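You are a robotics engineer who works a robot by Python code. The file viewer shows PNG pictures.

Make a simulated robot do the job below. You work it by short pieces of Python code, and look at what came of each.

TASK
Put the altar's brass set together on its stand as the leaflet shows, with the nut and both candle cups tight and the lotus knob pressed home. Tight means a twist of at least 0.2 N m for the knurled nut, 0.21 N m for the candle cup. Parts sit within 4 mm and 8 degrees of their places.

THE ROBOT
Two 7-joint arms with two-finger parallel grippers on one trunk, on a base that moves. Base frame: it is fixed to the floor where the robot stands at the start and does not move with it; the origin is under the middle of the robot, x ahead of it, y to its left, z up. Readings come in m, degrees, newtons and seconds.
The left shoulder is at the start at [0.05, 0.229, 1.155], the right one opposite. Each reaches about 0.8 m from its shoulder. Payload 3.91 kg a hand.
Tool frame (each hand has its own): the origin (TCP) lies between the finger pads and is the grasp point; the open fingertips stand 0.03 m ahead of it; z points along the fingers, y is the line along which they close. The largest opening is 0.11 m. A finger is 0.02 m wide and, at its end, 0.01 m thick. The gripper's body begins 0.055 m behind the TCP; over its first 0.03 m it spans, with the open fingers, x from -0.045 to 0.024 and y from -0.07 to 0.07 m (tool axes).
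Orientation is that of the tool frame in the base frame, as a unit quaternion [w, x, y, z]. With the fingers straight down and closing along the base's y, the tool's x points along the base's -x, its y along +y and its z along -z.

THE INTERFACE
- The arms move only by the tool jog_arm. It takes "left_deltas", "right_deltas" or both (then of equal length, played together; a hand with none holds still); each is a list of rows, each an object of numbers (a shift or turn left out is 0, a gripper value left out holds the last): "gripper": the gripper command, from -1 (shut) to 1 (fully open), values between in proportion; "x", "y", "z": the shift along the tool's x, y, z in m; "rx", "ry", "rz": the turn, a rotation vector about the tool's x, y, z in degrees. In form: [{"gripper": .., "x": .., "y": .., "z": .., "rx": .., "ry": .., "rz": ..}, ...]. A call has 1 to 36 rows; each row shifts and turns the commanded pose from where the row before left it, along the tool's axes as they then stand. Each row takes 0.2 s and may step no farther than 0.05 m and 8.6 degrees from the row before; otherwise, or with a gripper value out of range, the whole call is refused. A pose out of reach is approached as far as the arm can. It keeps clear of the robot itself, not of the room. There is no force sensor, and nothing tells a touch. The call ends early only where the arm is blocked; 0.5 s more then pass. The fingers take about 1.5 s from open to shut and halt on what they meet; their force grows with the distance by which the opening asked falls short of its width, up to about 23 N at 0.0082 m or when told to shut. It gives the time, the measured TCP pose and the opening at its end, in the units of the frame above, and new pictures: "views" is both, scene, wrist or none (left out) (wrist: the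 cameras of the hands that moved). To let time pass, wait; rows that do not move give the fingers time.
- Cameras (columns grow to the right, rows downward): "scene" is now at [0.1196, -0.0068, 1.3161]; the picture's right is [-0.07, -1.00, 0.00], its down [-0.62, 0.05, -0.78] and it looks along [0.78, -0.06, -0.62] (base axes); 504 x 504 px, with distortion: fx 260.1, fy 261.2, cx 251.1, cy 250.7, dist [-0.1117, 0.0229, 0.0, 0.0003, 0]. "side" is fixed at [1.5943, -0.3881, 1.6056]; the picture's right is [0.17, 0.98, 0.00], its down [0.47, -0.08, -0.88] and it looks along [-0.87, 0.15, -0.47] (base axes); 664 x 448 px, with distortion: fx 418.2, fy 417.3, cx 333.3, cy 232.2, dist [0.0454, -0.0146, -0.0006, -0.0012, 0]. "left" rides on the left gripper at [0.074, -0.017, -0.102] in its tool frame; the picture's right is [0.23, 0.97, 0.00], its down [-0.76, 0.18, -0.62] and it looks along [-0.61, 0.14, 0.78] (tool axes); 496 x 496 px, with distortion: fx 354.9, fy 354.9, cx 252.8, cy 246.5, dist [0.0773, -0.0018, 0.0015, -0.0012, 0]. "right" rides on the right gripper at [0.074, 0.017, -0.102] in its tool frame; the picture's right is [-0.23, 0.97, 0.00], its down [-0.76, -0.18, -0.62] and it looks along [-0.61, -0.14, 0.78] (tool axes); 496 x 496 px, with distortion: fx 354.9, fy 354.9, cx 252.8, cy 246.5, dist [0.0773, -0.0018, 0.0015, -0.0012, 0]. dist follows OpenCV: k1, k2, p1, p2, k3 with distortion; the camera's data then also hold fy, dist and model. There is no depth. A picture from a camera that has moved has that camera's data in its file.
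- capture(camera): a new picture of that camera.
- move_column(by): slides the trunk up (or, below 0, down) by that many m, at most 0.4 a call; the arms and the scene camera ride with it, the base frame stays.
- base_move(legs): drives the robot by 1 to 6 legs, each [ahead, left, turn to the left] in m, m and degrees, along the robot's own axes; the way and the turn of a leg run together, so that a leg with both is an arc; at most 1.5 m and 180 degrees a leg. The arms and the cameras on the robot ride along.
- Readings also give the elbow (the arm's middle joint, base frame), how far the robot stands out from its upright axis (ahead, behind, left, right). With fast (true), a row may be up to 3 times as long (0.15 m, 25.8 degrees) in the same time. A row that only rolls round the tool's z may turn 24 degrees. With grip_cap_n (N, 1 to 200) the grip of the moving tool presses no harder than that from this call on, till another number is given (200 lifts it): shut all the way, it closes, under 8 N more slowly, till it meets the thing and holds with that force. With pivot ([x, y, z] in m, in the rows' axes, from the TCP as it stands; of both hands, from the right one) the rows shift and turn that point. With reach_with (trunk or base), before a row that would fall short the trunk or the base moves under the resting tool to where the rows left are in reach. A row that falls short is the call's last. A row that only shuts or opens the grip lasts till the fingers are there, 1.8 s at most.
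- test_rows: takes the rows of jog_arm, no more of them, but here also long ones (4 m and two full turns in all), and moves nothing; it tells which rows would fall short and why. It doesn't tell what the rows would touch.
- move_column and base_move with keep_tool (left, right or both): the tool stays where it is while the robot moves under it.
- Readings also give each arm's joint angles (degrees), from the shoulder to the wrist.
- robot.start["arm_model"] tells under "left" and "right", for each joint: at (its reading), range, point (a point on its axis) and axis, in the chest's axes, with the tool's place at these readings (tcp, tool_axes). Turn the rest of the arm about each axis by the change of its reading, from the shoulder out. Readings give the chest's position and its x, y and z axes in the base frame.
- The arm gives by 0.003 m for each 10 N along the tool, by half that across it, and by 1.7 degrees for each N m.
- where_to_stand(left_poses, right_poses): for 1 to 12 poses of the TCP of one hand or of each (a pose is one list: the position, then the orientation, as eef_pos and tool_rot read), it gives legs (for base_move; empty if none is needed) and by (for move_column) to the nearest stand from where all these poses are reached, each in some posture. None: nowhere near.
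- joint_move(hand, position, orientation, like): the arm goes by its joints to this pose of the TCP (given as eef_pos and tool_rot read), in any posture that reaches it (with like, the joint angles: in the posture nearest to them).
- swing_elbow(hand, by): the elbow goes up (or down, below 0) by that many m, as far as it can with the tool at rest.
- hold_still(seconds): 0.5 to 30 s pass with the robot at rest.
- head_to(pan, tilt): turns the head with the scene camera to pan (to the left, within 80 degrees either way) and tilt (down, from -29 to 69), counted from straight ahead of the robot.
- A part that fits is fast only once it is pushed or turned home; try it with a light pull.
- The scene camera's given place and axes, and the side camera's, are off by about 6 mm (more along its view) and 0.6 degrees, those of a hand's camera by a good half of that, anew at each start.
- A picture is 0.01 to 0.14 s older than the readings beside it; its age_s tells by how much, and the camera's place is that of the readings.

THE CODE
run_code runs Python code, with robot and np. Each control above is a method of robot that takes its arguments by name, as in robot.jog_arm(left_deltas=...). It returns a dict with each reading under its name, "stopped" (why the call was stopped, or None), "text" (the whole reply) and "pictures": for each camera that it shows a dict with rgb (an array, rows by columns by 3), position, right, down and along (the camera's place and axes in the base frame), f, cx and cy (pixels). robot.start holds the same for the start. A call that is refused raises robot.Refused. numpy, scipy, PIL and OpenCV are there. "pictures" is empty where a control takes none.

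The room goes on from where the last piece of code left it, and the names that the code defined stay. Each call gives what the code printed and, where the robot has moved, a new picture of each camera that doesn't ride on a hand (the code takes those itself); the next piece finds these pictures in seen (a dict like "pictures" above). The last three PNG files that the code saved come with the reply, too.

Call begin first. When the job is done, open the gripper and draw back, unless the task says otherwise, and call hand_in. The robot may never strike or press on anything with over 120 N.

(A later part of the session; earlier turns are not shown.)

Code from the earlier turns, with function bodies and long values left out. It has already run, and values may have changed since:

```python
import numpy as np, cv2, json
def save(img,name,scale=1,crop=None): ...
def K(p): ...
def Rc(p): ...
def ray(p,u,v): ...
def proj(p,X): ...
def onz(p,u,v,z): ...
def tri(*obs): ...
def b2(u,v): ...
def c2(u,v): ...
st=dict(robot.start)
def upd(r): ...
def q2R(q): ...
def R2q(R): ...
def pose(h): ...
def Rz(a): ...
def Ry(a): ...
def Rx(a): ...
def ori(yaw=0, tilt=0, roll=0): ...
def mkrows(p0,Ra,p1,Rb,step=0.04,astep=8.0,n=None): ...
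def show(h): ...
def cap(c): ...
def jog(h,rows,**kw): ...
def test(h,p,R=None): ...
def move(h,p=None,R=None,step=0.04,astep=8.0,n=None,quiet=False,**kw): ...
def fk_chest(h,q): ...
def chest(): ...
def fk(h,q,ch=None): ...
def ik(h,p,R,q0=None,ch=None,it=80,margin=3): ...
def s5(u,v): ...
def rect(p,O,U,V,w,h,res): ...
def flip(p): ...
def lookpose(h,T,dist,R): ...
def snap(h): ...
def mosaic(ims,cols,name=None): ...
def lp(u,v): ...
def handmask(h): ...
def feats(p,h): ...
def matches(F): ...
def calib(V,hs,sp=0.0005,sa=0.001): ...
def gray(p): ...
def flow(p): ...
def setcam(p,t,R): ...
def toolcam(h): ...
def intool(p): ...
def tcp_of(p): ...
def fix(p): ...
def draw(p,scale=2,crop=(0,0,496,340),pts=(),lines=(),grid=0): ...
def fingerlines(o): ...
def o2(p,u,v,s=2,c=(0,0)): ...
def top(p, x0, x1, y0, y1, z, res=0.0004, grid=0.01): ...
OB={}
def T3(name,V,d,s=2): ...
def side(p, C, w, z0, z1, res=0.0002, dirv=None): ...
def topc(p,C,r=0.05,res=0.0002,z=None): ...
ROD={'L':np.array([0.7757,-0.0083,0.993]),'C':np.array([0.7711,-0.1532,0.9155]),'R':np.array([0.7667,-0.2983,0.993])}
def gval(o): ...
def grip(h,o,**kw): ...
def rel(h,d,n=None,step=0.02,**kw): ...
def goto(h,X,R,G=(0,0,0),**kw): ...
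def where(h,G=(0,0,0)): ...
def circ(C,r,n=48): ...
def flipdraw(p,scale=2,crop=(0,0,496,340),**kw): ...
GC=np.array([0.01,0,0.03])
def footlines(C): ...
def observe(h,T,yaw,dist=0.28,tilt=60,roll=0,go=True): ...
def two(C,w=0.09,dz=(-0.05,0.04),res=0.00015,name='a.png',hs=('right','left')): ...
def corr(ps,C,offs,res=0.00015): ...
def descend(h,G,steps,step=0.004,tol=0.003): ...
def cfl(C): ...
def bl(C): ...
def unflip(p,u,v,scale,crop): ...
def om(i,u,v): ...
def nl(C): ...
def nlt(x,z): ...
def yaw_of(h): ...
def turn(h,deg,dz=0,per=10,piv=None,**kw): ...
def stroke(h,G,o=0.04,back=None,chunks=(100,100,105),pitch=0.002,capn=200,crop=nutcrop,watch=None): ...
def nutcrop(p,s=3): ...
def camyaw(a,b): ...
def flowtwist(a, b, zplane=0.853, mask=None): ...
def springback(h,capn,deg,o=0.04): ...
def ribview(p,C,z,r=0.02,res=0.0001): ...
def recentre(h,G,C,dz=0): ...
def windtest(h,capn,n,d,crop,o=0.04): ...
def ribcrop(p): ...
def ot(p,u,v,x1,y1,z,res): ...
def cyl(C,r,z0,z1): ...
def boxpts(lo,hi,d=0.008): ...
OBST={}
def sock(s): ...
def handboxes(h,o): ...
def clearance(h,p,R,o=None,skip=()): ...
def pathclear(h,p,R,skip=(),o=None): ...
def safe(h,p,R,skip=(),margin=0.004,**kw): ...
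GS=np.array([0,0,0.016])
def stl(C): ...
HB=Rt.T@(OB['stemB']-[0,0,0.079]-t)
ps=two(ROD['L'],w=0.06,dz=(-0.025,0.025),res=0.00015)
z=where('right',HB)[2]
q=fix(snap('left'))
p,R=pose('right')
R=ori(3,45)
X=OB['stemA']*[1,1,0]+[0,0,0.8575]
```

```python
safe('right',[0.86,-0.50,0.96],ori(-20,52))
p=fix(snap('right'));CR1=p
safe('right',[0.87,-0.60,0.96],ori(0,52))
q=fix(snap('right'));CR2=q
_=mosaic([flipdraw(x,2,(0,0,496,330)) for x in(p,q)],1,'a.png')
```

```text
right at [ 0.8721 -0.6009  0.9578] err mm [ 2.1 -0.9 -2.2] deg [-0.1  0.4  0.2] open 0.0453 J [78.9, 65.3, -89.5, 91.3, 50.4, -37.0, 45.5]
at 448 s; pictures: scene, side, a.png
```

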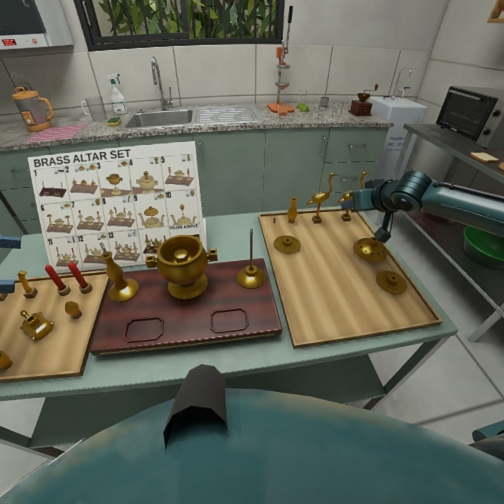

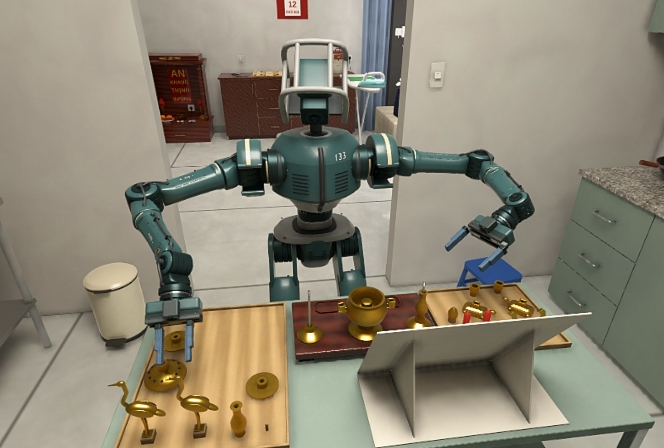

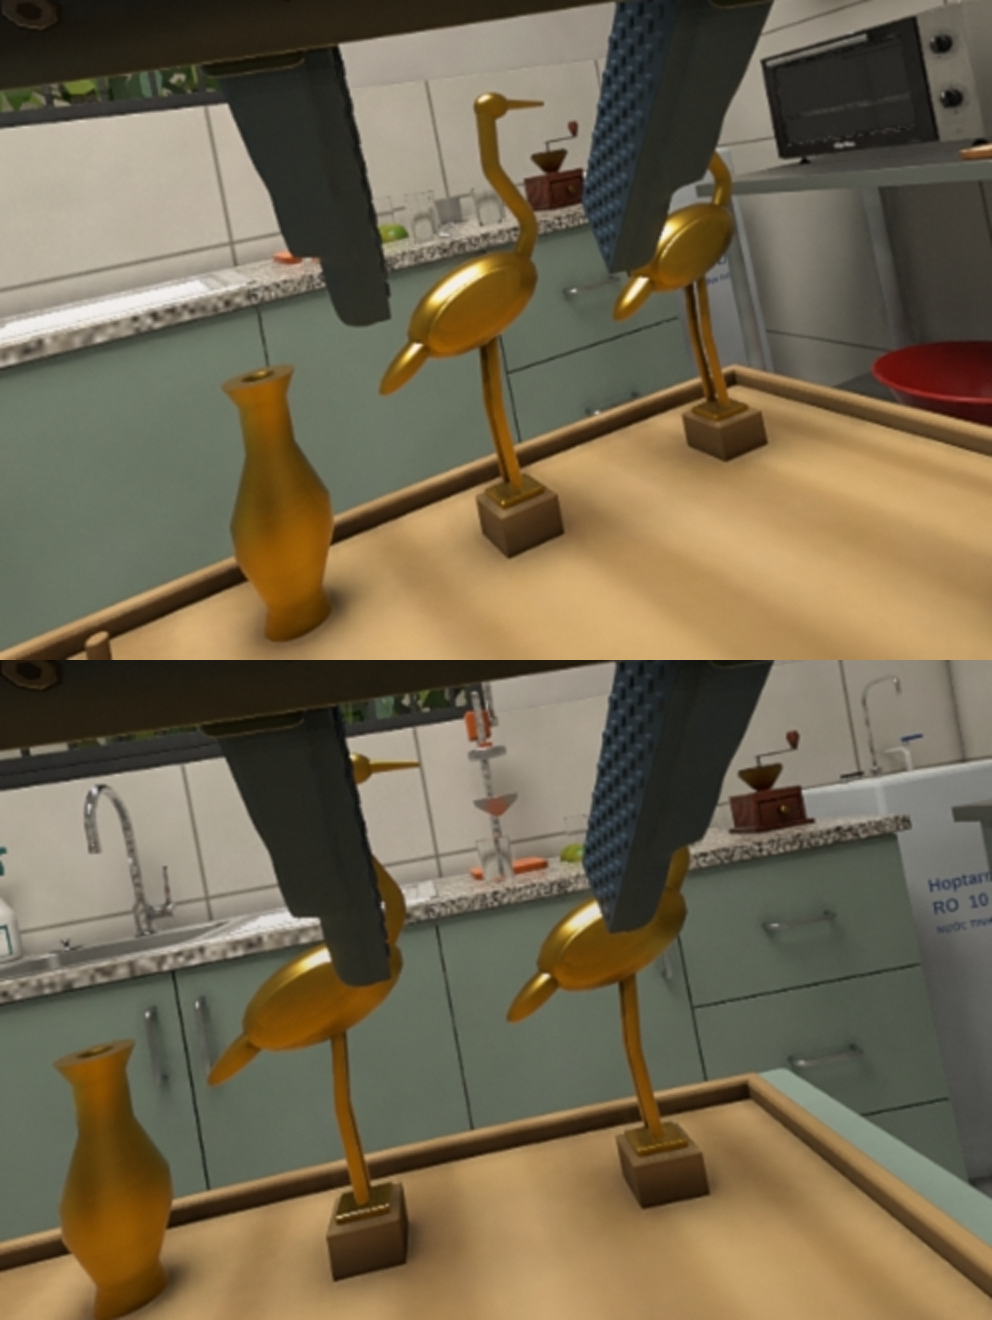

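```python
U=lambda p,u,v:unflip(p,u,v,2,(0,0,496,330))
for n,a,b in [('tail1',(382,392),(210,1083)),('beak1',(543,104),(421,765)),('foot1',(516,491),(363,1204)),('tail2',(615,317),(509,1020)),('foot2',(719,411),(657,1137)),('block1c',(509,556),(333,1279)),('stemtop',(257,376),(95,1052))]:
    X,e=tri(U(CR1,*a),U(CR2,b[0],b[1]-660));OB[n]=X;print(n,X,e)
save(np.hstack([side(p,OB['foot1'],0.13,0.82,1.0,0.0002,dirv=[np.cos(np.radians(-1.8)),np.sin(np.radians(-1.8))]) for p in(CR1,CR2)]),'a.png')
```

```text
tail1 [ 0.99   -0.5117  0.8913] [0.0003, 0.0003]
beak1 [ 0.987  -0.5968  0.9819] [0.0001, 0.0001]
foot1 [ 0.9859 -0.5533  0.8432] [0.0001, 0.0001]
tail2 [ 0.9855 -0.611   0.8915] [0.0006, 0.0006]
foot2 [ 0.9855 -0.6545  0.8409] [0.0005, 0.0005]
block1c [ 0.9771 -0.5419  0.8281] [0.0002, 0.0002]
stemtop [ 1.0029 -0.4746  0.9063] [0.0002, 0.0002]
at 448 s; pictures: a.png
```

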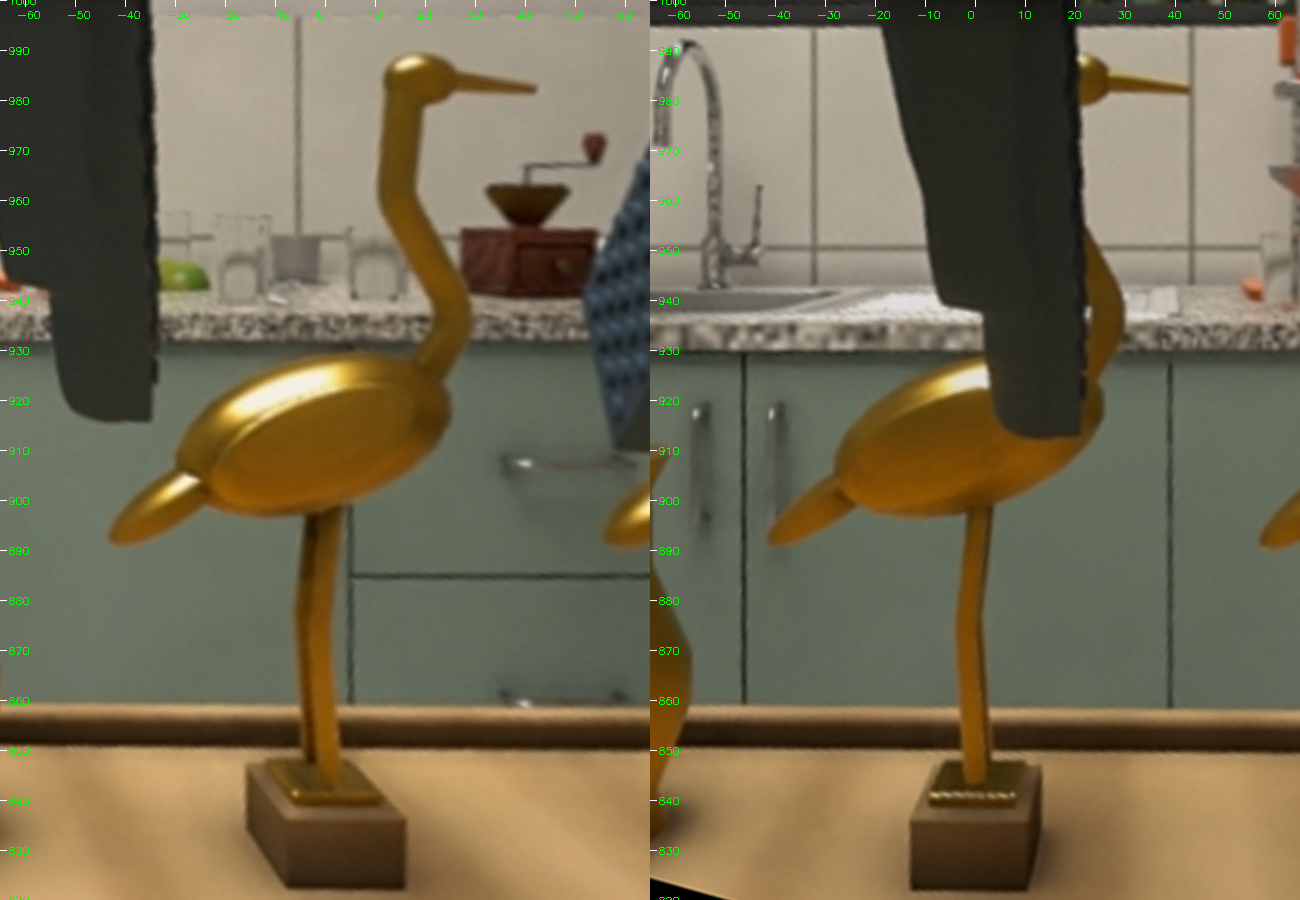

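```python
def seg(a,b,r):
    a,b=np.array(a,float),np.array(b,float);n=max(2,int(np.linalg.norm(b-a)/0.004));P=a+np.linspace(0,1,n)[:,None]*(b-a)
    return np.vstack([P+r*d for d in np.vstack([np.eye(3),-np.eye(3)])])
def cranepts(F,yaw):
    # F: centre of the foot plate's top; yaw: the way the beak points
    g=np.array([[np.cos(a)*np.cos(b),np.sin(a)*np.cos(b),np.sin(b)] for a in np.linspace(0,6.28,20) for b in np.linspace(-1.5,1.5,9)])
    body=(g*[0.029,0.013,0.015])@Ry(-18).T+[-0.002,0,0.070]
    P=np.vstack([body,seg([0,0,0],[0,0,.056],.007),seg([-.026,0,.06],[-.041,0,.049],.004),seg([.02,0,.082],[.026,0,.094],.004),seg([.026,0,.094],[.014,0,.118],.004),seg([.014,0,.118],[.016,0,.141],.004),seg([.016,0,.141],[.024,0,.141],.005),seg([.024,0,.141],[.043,0,.139],.002),boxpts([-.008,-.008,-.003],[.008,.008,0])])
    return P@Rz(yaw).T+F
OB['crane1']=np.array([0.987,-0.5535,0.843]);OB['crane2']=np.array([0.984,-0.6535,0.843])
for n in('crane1','crane2'):OBST[n]=np.vstack([cranepts(OB[n],-91.8),cyl(OB[n],0.015,0.83,0.841)])
OB['stemA']=np.array([1.001,-0.4733,0.9072])
R=ori(-22,45);fw=Rz(-22)@[1,0,0];X=OB['stemA']*[1,1,0]+[0,0,0.8575]
safe('right',[0.86,-0.47,0.97],ori(-15,48))
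goto('right',X-0.06*fw+[0,0,0.05],R,GS)
goto('right',X-0.025*fw+[0,0,0.008],R,GS,step=0.02,skip=('stemA',))
p=fix(snap('right'));print(where('right',GS),X)
save(flipdraw(p,2,(100,20,420,310),lines=stl(OB['stemA'])),'a.png')
```

```text
right at [ 0.8593 -0.4692  0.9733] err mm [-0.7  0.8  3.3] deg [ 0.1 -0.5 -0.3] open 0.0453 J [80.5, 48.0, -87.1, 100.7, 36.0, -71.4, 77.2]
[ 0.9794 -0.4642  0.8653] [ 1.001  -0.4733  0.8575]
at 451 s; pictures: scene, side, a.png
```

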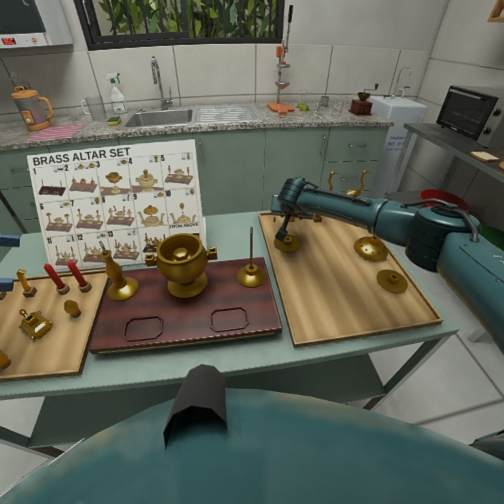

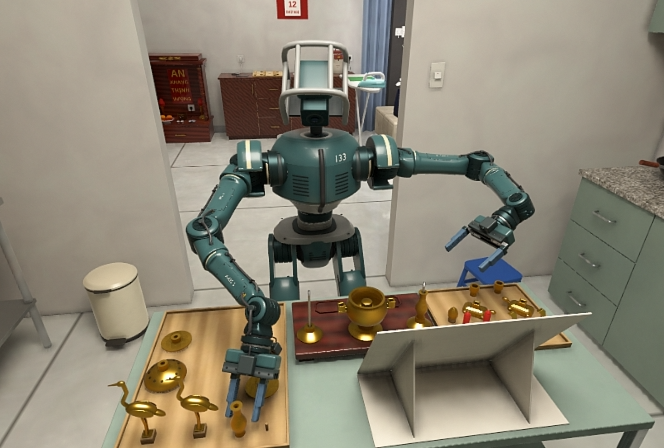

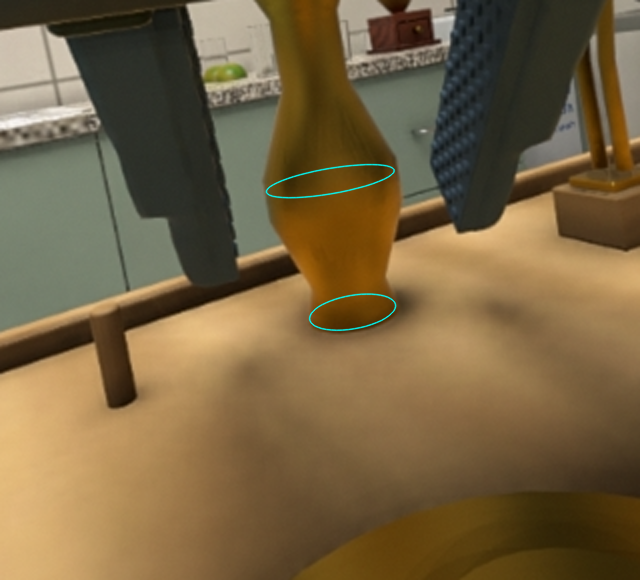

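```python
goto('right',X,R,GS,step=0.008,skip=('stemA',),margin=0.002)
grip('right',0)
p=fix(snap('right'));t,Rt=p['T']
HB=Rt.T@(OB['stemA']-[0,0,0.0795]-t);print('bottom in tool',HB);HB[1]=0
del OBST['stemA']
rel('right',[0,0,0.03],step=0.008)
goto('right',[0.96,-0.43,0.90],R,HB,step=0.02)
goto('right',[0.87,-0.41,1.03],ori(-10,45),HB)
Rp=ori(5,45)
goto('right',ROD['R']+[0,0,0.035],Rp,HB)
goto('right',ROD['R']+[0,0,0.008],Rp,HB,step=0.015)
safe('left',[0.68,0.12,1.09],ori(-70,56))
observe('left',ROD['R'],-75,0.31,56)
ps=two(ROD['R'],w=0.06,dz=(-0.025,0.095),res=0.00015);print(where('right',HB),st['right_opening'])
```

```text
clearance 11.5 ('table', 'tip1')
right opening 0.0293
bottom in tool [ 0.0201 -0.001   0.0353]
right at [ 0.856  -0.4066  1.0713] err mm [-3.4  1.5  2.1] deg [-0.  -0.2 -0.2] open 0.0293 J [89.9, 40.3, -80.6, 99.2, 49.5, -81.9, 68.4]
right at [ 0.7563 -0.3038  1.0695] err mm [-0.2 -4.9  1.3] deg [0.1 0.  0.4] open 0.0293 J [89.7, 36.0, -80.7, 118.9, 50.5, -87.0, 75.5]
right at [ 0.7576 -0.2953  1.0404] err mm [ 1.1  3.6 -0.8] deg [ 0.1  0.1 -0.1] open 0.0293 J [86.3, 35.0, -82.9, 118.8, 45.8, -86.0, 77.9]
obs tcp [ 0.7081 -0.1285  1.0453] cam [ 0.6591 -0.0113  1.041 ]
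left at [ 0.7109 -0.1307  1.0458] err mm [ 2.8 -2.2  0.5] deg [-0.  -0.1 -0.1] open 0.1101 J [72.1, 54.8, -68.9, 114.8, 103.1, -46.9, -23.8]
right picture right = [-0.0717 -0.9974] centre col 200
left picture right = [-0.933  -0.3599] centre col 600
[ 0.7681 -0.2944  1.0011] 0.0293
at 462 s; pictures: scene, side, a.png
```

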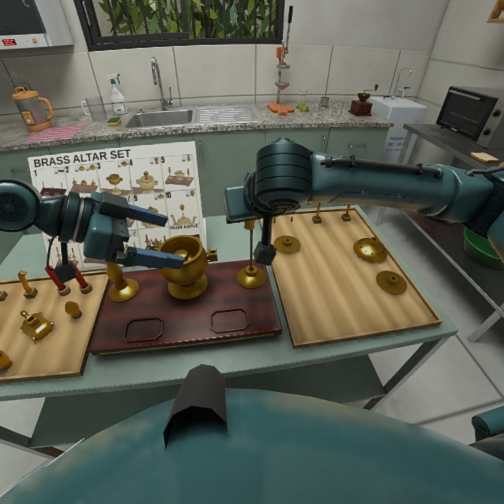

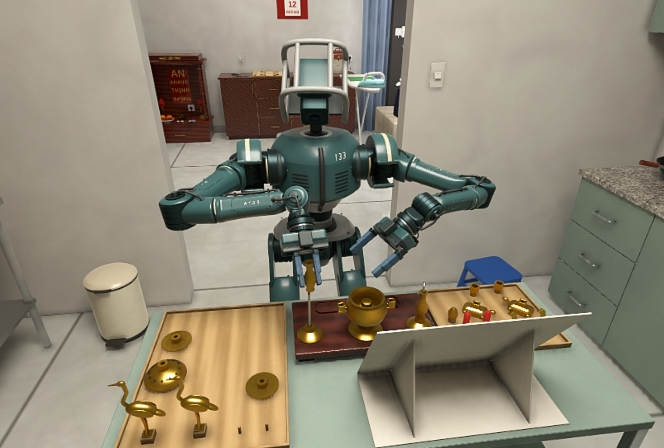

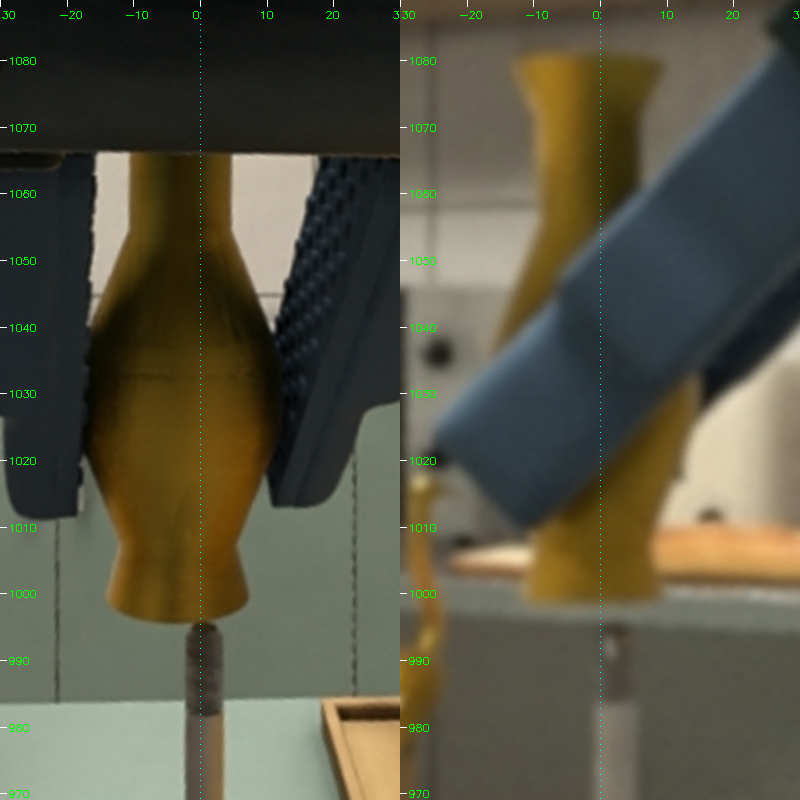

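```python
rel('right',corr(ps,ROD['R'],[-26.5,-21.5]))
ps=two(ROD['R'],w=0.06,dz=(-0.025,0.025),res=0.00015);print(where('right',HB))
```

```text
correction mm [-1.974  -3.8433]
right picture right = [-0.04   -0.9992] centre col 200
left picture right = [-0.9329 -0.3602] centre col 600
[ 0.7659 -0.2993  0.9999]
at 462 s; pictures: scene, side, a.png
```

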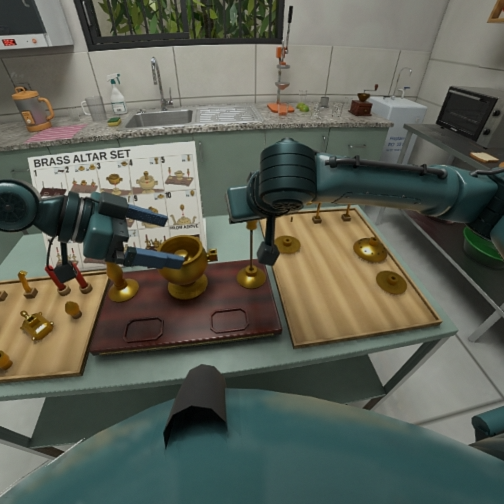

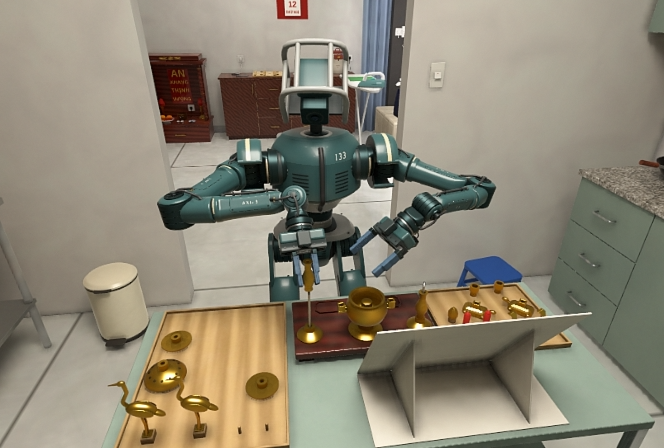

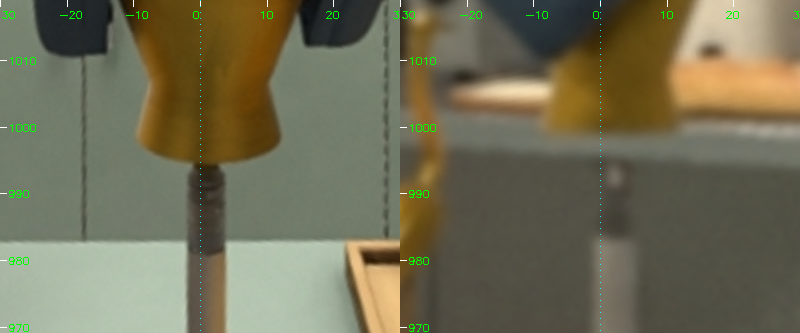

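```python
rel('right',corr(ps,ROD['R'],[2,-3]))
p,R=pose('right');print(clearance('right',p-[0,0,0.115],R,0.046,skip=('rodR',)),clearance('right',p-[0,0,0.115],R,0.046))
z=where('right',HB)[2]
ok=descend('right',HB,[0.008,0.008,0.015,0.03,0.03,z-0.091-0.884],step=0.005)
p=fix(snap('right'));a=side(p,ROD['R'],0.08,0.86,1.0,0.00025)
if ok:
    grip('right',0.046);jog('right',[{'z':-0.015}]*4)
    OBST['rodR']=np.vstack([OBST['rodR'],cyl(ROD['R'],0.016,0.88,0.964)])
    p=fix(snap('right'));b=side(p,ROD['R'],0.08,0.86,1.0,0.00025)
    save(np.hstack([a,b]),'a.png')
```

```text
correction mm [-0.6077  0.3246]
(np.float64(0.03304201899736635), 'bowl', 'fin1') (np.float64(0.012844949220305948), 'rodR', 'body')
down 8.0 [ 0.7667 -0.299   0.9921] lag mm -0.4
down 16.0 [ 0.7658 -0.2976  0.9847] lag mm 0.2
down 31.0 [ 0.7652 -0.2989  0.9684] lag mm -1.1
down 61.0 [ 0.7666 -0.2983  0.9393] lag mm -0.2
down 91.0 [ 0.7657 -0.2979  0.9091] lag mm -0.4
down 116.5 [ 0.7674 -0.2986  0.8842] lag mm 0.2
right opening 0.0459
at 472 s; pictures: scene, side, a.png
```

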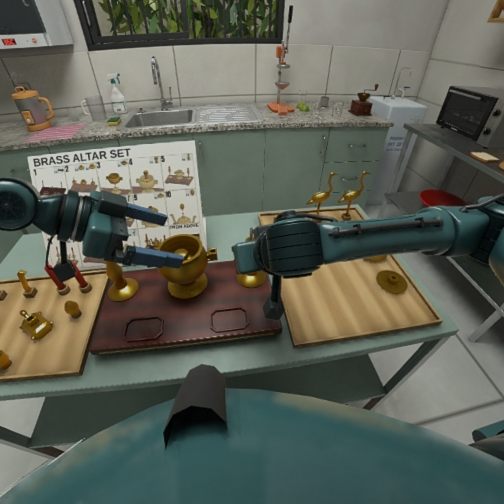

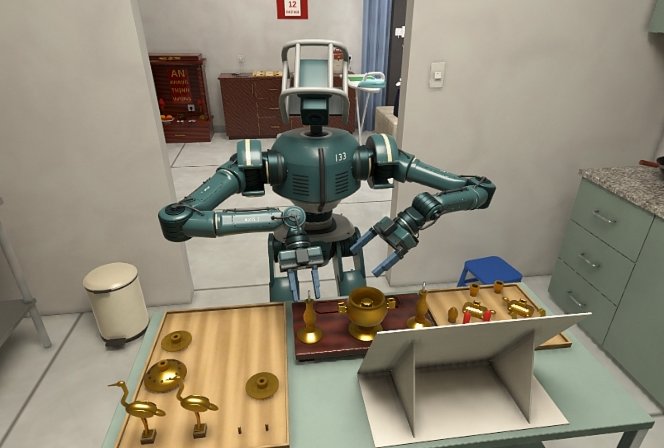

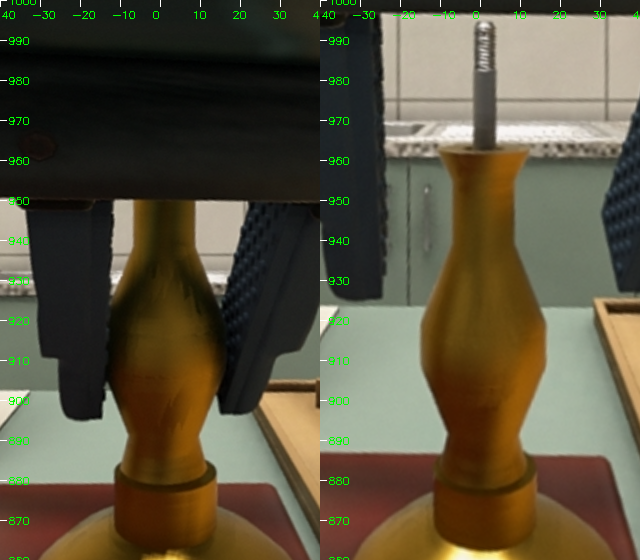

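```python
p,R=pose('right');safe('right',p+[0,-0.02,0.10],R)
safe('right',[0.80,-0.44,1.06],ori(-10,20))
R=ori(-10,10);safe('right',lookpose('right',OB['panB'],0.24,R),R)
p=fix(snap('right'));a=topc(p,OB['panB'],0.045,0.0002,z=0.845)
R=ori(-10,35);fw=Rz(-10)@[1,0,0]
X=OB['panB']*[1,1,0]+[0,0,0.836]
goto('right',X+[0,0,0.06],R,GC);goto('right',X+[0,0,0.02],R,GC,step=0.02)
def pnl(C):return [circ(C,0.012),circ(C-[0,0,0.011],0.012),circ(C-[0,0,0.011],0.0375)]
p=fix(snap('right'));b=side(p,OB['panB'],0.09,0.79,0.88+1e-9,0.0002)
save(np.hstack([a[:450],b[:450]]),'a.png');save(flipdraw(p,2.5,(100,20,420,220),lines=pnl(OB['panB']*[1,1,0]+[0,0,0.845])),'b.png')
```

```text
right at [ 0.7158 -0.3196  1.0647] err mm [ 0.7  2.6 -1.6] deg [-0.2 -0.  -0.1] open 0.0459 J [90.5, 40.8, -80.5, 128.7, 52.1, -90.5, 80.0]
right at [ 0.7966 -0.4404  1.0601] err mm [-3.4 -0.4  0.1] deg [ 0.1 -0.1  0.3] open 0.0459 J [90.9, 44.8, -75.9, 96.5, 74.8, -94.4, 58.7]
right at [ 0.8471 -0.4146  0.9553] err mm [ 3.6 -2.8  1.9] deg [-0.3 -0.1 -0.3] open 0.0459 J [82.3, 32.5, -79.7, 74.6, 74.1, -87.8, 51.1]
at 478 s; pictures: scene, side, a.png, b.png
```

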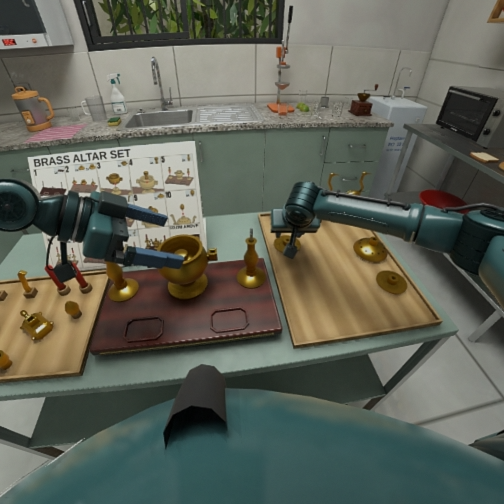

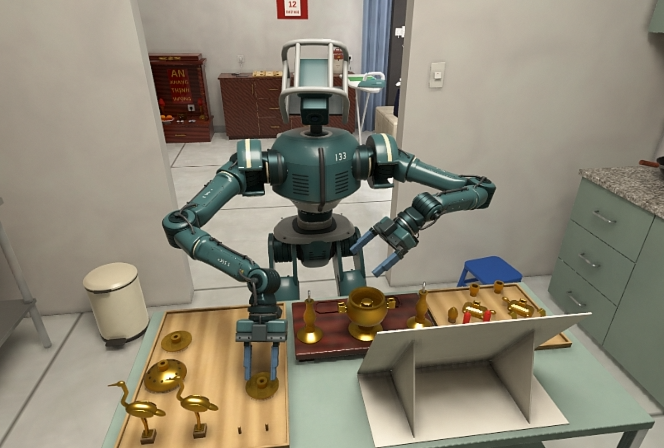

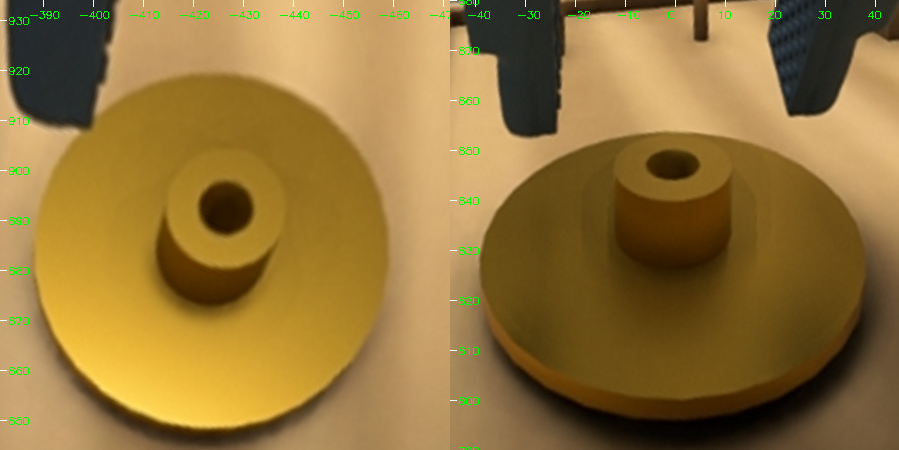

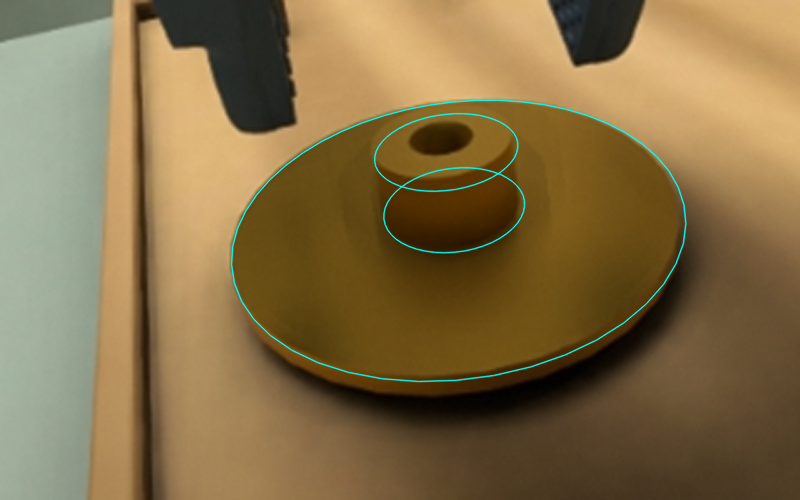

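```python
OB['panB']=np.array([0.8905,-0.426,0.8465])
X=OB['panB']*[1,1,0]+[0,0,0.8365]-0.0015*fw
goto('right',X,R,GC,step=0.008,skip=('panB','table'))
grip('right',0)
p=fix(snap('right'));t,Rt=p['T']
HB=Rt.T@(OB['panB']-[0,0,0.0185]-t);print('bottom in tool',HB,where('right',GC));HB[1]=0
del OBST['panB']
rel('right',[0,0,0.03],step=0.008)
goto('right',[0.87,-0.42,1.03],R,HB)
Rp=ori(5,35)
goto('right',ROD['R']+[0,0,0.035],Rp,HB)
goto('right',ROD['R']+[0,0,0.008],Rp,HB,step=0.015)
ps=two(ROD['R'],w=0.09,dz=(-0.035,0.04),res=0.00015);print(where('right',HB),st['right_opening'])
```

```text
right opening 0.0221
bottom in tool [0.0142 0.0018 0.0372] [ 0.8897 -0.4273  0.8362]
right at [ 0.8605 -0.4159  1.066 ] err mm [ 0.   2.4 -2.6] deg [-0.1 -0.  -0.1] open 0.0219 J [90.6, 38.7, -79.3, 91.5, 59.9, -84.4, 61.4]
right at [ 0.7606 -0.3034  1.0696] err mm [ 3.1 -4.6  2. ] deg [ 0.1 -0.1  0.4] open 0.0219 J [91.6, 33.9, -78.5, 111.6, 62.7, -89.4, 69.9]
right picture right = [-0.063 -0.998] centre col 300
left picture right = [-0.9325 -0.3611] centre col 900
[ 0.7655 -0.2967  1.0031] 0.0219
at 485 s; pictures: scene, side, a.png
```

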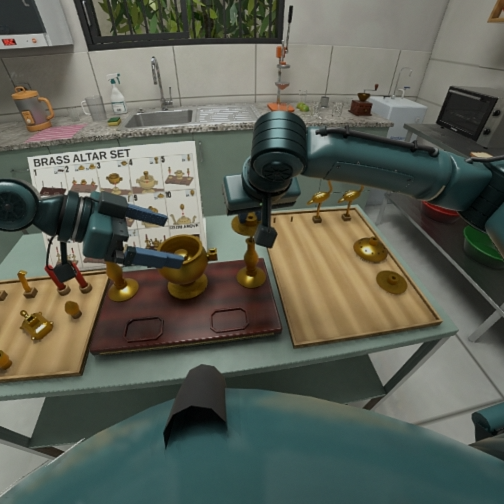

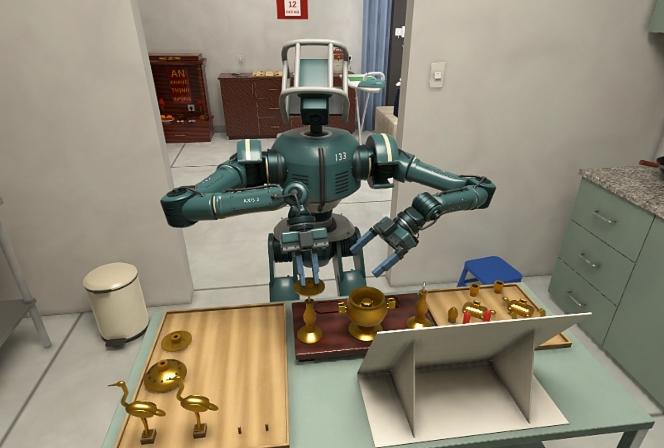

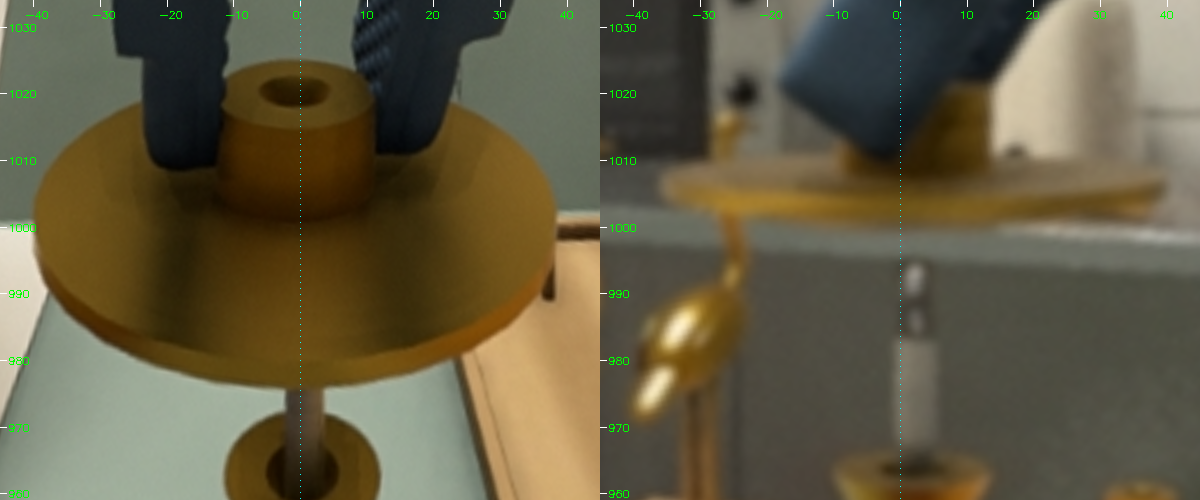

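```python
rel('right',corr(ps,ROD['R'],[-9,-3]))
z=where('right',HB)[2]
ok=descend('right',HB,[0.011,0.005,0.01,z-0.026-0.9625],step=0.004)
if ok:
    grip('right',0.046);jog('right',[{'z':-0.015}]*3)
    OBST['rodR']=np.vstack([OBST['rodR'],cyl(ROD['R'],0.038,0.962,0.968),cyl(ROD['R'],0.012,0.962,0.981)])
ps=two(ROD['R'],w=0.09,dz=(-0.06,0.01),res=0.0002)
if ok:
    p,R=pose('right');safe('right',p+[0,-0.02,0.03],R)
    safe('right',[0.68,-0.55,1.03],ori(-20,15))
    R=ori(-25,5);safe('right',lookpose('right',OB['panA'],0.24,R),R)
    p=fix(snap('right'));save(topc(p,OB['panA'],0.045,0.0002,z=0.8465),'b.png')
```

```text
correction mm [ 0.0422 -1.3554]
down 11.0 [ 0.7666 -0.2976  0.9926] lag mm -0.1
down 16.0 [ 0.767  -0.2979  0.9854] lag mm -2.3
down 26.0 [ 0.7649 -0.2984  0.9818] lag mm 4.1
HELD UP
right picture right = [-0.0531 -0.9986] centre col 225
left picture right = [-0.9322 -0.3618] centre col 674
at 488 s; pictures: scene, side, a.png
```

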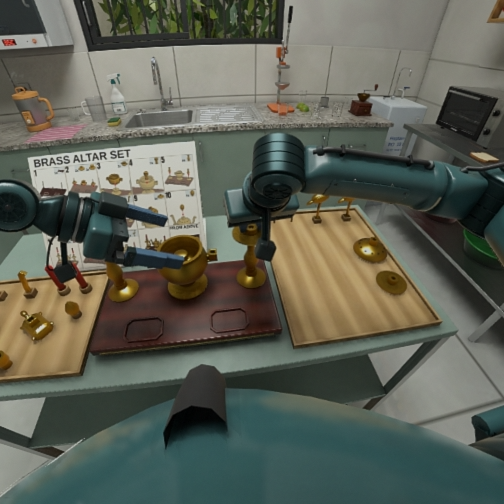

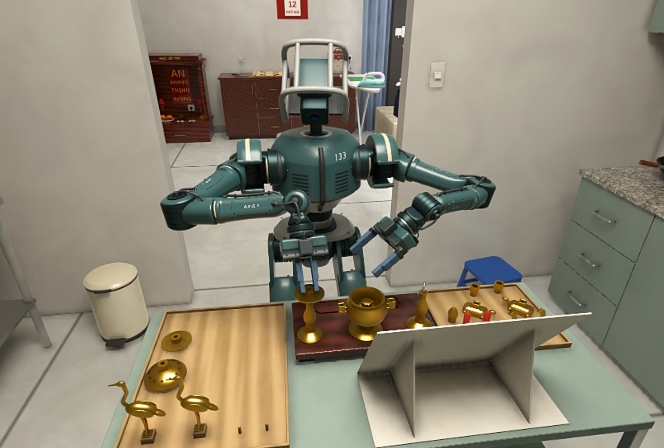

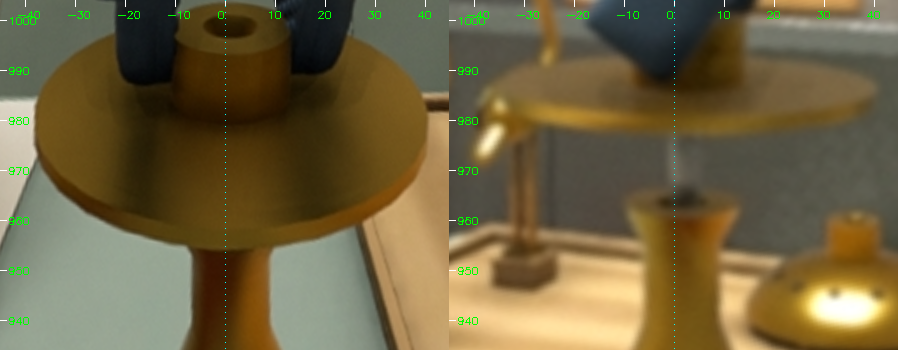

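```python
rel('right',[0,0,0.006],step=0.003)
ps=two(ROD['R'],w=0.09,dz=(-0.045,0.02),res=0.00012);print(where('right',HB),st['right_opening'])
```

```text
right picture right = [-0.0518 -0.9987] centre col 375
left picture right = [-0.9329 -0.3602] centre col 1125
[ 0.7666 -0.2982  0.9837] 0.0219
at 489 s; pictures: scene, side, a.png
```

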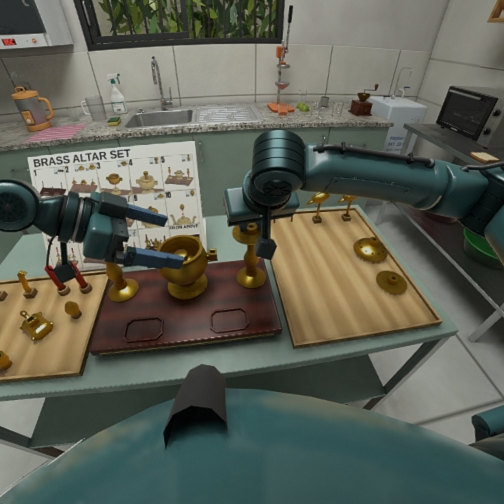

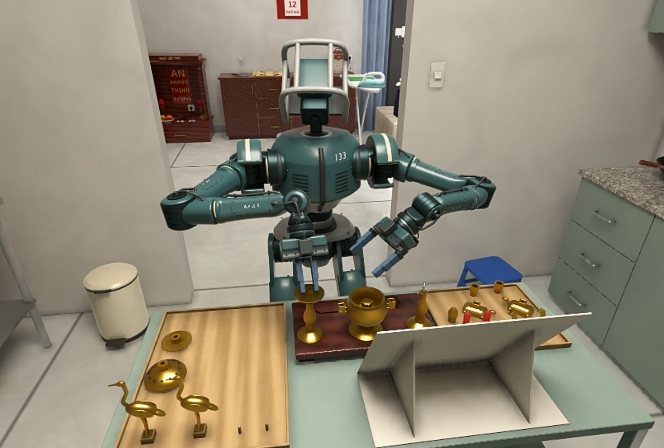

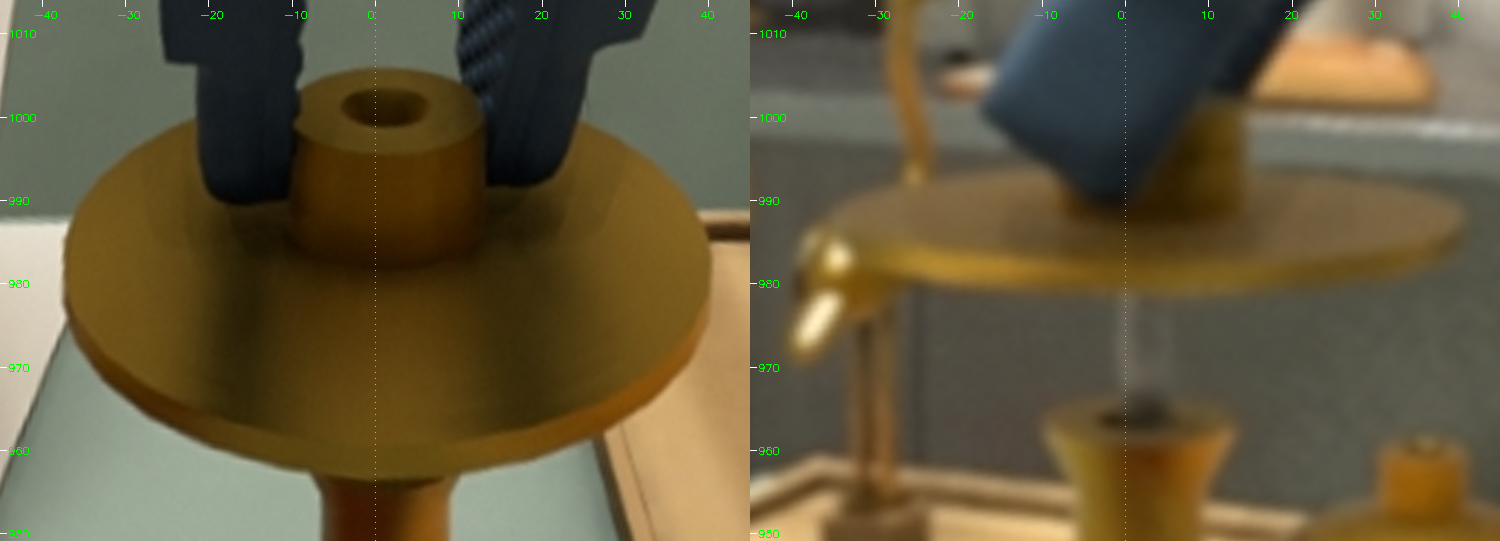

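```python
rel('right',corr(ps,ROD['R'],[2,10],0.00012))
z=where('right',HB)[2]
ok=descend('right',HB,[0.004,0.004,0.004,0.004,z-0.016-0.9625],step=0.002)
ps=two(ROD['R'],w=0.09,dz=(-0.06,0.01),res=0.00015)
```

```text
correction mm [1.2179 0.1772]
down 4.0 [ 0.7655 -0.2988  0.9819] lag mm 1.8
down 8.0 [ 0.7658 -0.2978  0.9772] lag mm 1.1
down 12.0 [ 0.7666 -0.2988  0.9729] lag mm 0.8
down 16.0 [ 0.7666 -0.2979  0.9679] lag mm -0.2
down 21.6 [ 0.7662 -0.2978  0.9652] lag mm 2.7
right picture right = [-0.056  -0.9984] centre col 300
left picture right = [-0.932  -0.3624] centre col 900
at 493 s; pictures: scene, side, a.png
```

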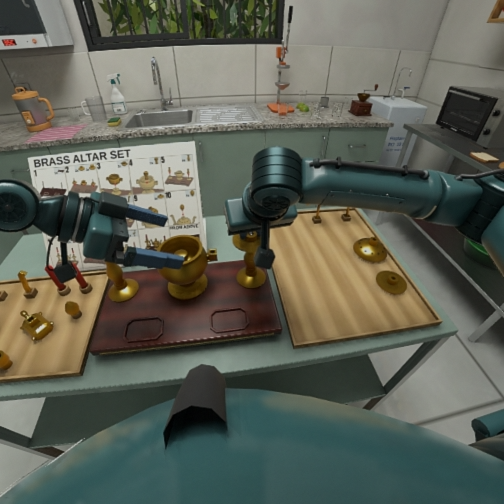

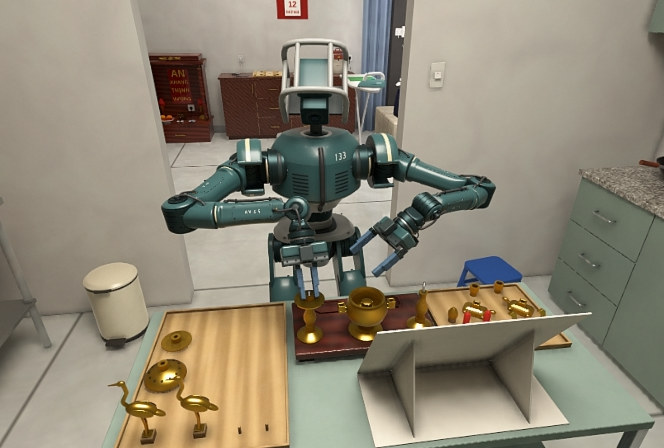

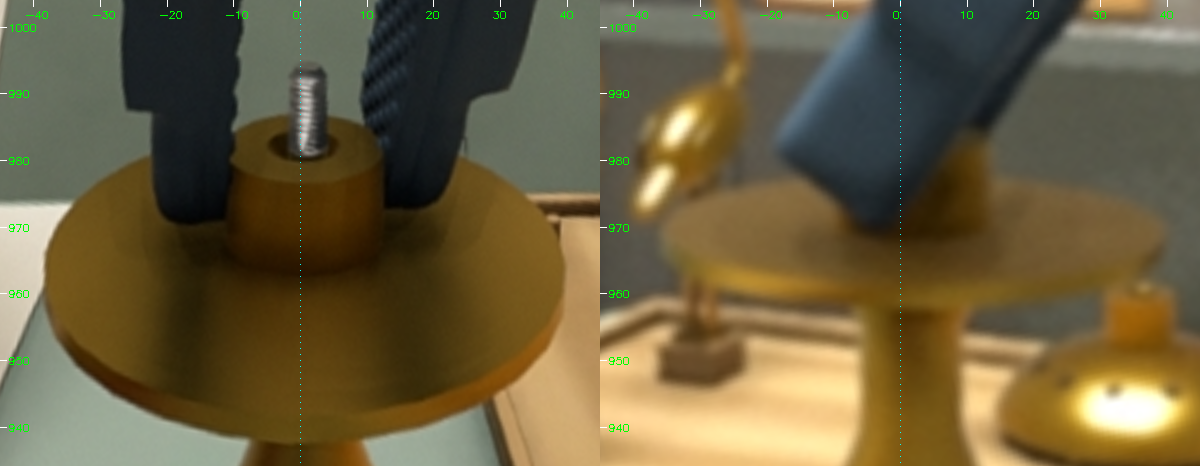

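```python
rel('right',[0,0,0.001])
grip('right',0.046);jog('right',[{'z':-0.015}]*3)
OBST['rodR']=np.vstack([OBST['rodR'],cyl(ROD['R'],0.038,0.962,0.968),cyl(ROD['R'],0.012,0.962,0.982)])
ps=two(ROD['R'],w=0.09,dz=(-0.06,0.01),res=0.0002)
p,R=pose('right');safe('right',p+[0,-0.02,0.03],R)
safe('left',[0.68,0.14,1.08],ori(-70,56))
safe('right',[0.68,-0.55,1.03],ori(-20,15))
R=ori(-25,5);safe('right',lookpose('right',OB['panA'],0.24,R),R)
p=fix(snap('right'));a=topc(p,OB['panA'],0.045,0.0002,z=0.8465)
R=ori(-25,35);fw=Rz(-25)@[1,0,0]
X=OB['panA']*[1,1,0]+[0,0,0.836]
goto('right',X+[0,0,0.06],R,GC);goto('right',X+[0,0,0.02],R,GC,step=0.02)
p=fix(snap('right'));b=side(p,OB['panA'],0.09,0.79,0.88+1e-9,0.0002)
save(np.hstack([a[:450],b[:450]]),'b.png')
```

```text
right opening 0.0458
right picture right = [-0.0452 -0.999 ] centre col 225
left picture right = [-0.9325 -0.3611] centre col 674
right at [ 0.6819 -0.5527  1.0303] err mm [ 1.9 -2.7  0.3] deg [-0.   0.1  0. ] open 0.0458 J [85.5, 72.5, -73.1, 117.7, 81.1, -95.3, 63.2]
right at [ 0.6713 -0.6182  0.9536] err mm [-1.8  2.8 -1. ] deg [ 0.4 -0.   0.1] open 0.0458 J [76.3, 78.3, -76.7, 107.5, 83.6, -87.6, 53.6]
clearance 14.9 ('panA', 'tip-1')
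at 502 s; pictures: scene, side, a.png, b.png
```

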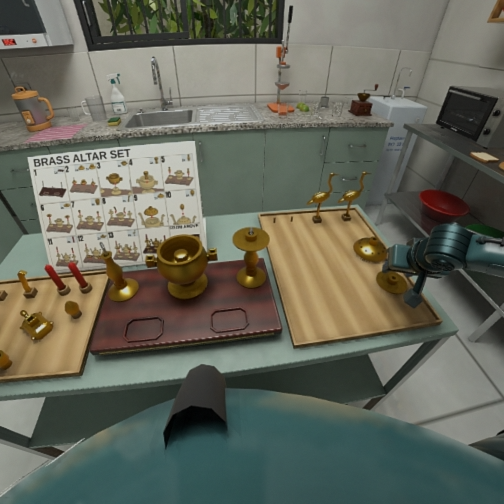

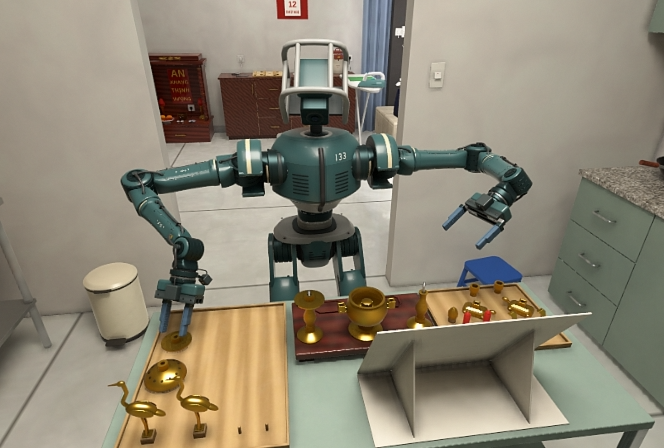

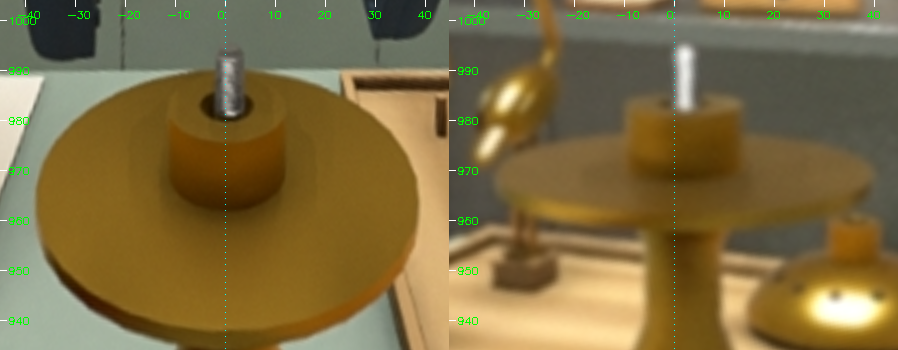

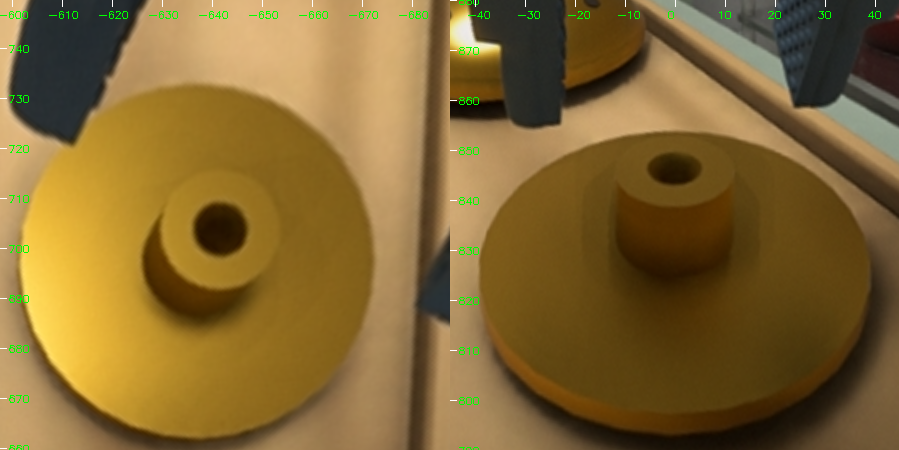

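```python
OB['panA']=np.array([0.704,-0.642,0.8465])
X=OB['panA']*[1,1,0]+[0,0,0.8362]-0.0015*fw
goto('right',X,R,GC,step=0.008,skip=('panA','table'))
grip('right',0)
p=fix(snap('right'));t,Rt=p['T']
HB=Rt.T@(OB['panA']-[0,0,0.0195]-t);print('bottom in tool',HB,where('right',GC));HB[1]=0
del OBST['panA']
rel('right',[0,0,0.03],step=0.008)
goto('right',[0.72,-0.60,1.03],R,HB)
goto('right',[0.75,-0.28,1.035],ori(5,35),HB)
Rp=ori(20,35)
goto('right',ROD['L']+[0,0,0.035],Rp,HB)
goto('right',ROD['L']+[0,0,0.008],Rp,HB,step=0.015)
observe('left',ROD['L'],-70,0.29,58)
ps=two(ROD['L'],w=0.09,dz=(-0.035,0.04),res=0.00015);print(where('right',HB),st['right_opening'])
```

```text
right opening 0.0219
bottom in tool [ 0.0155 -0.001   0.0379] [ 0.7041 -0.6409  0.837 ]
right at [ 0.7171 -0.5961  1.0733] err mm [5.3 0.1 3.4] deg [ 0.1 -0.1 -0.2] open 0.0222 J [83.2, 76.8, -68.9, 120.2, 63.7, -89.2, 65.3]
right at [ 0.7354 -0.2802  1.0732] err mm [-5.6  0.6 -1.7] deg [-0.1  0.   0.1] open 0.0222 J [87.9, 29.5, -73.4, 114.7, 60.2, -96.6, 73.5]
obs tcp [0.7109 0.1403 1.0367] cam [0.6519 0.2527 1.028 ]
right picture right = [ 0.2141 -0.9768] centre col 300
left picture right = [-0.8968 -0.4425] centre col 900
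[ 0.7748 -0.0072  1.0028] 0.0222
at 515 s; pictures: scene, side, a.png
```

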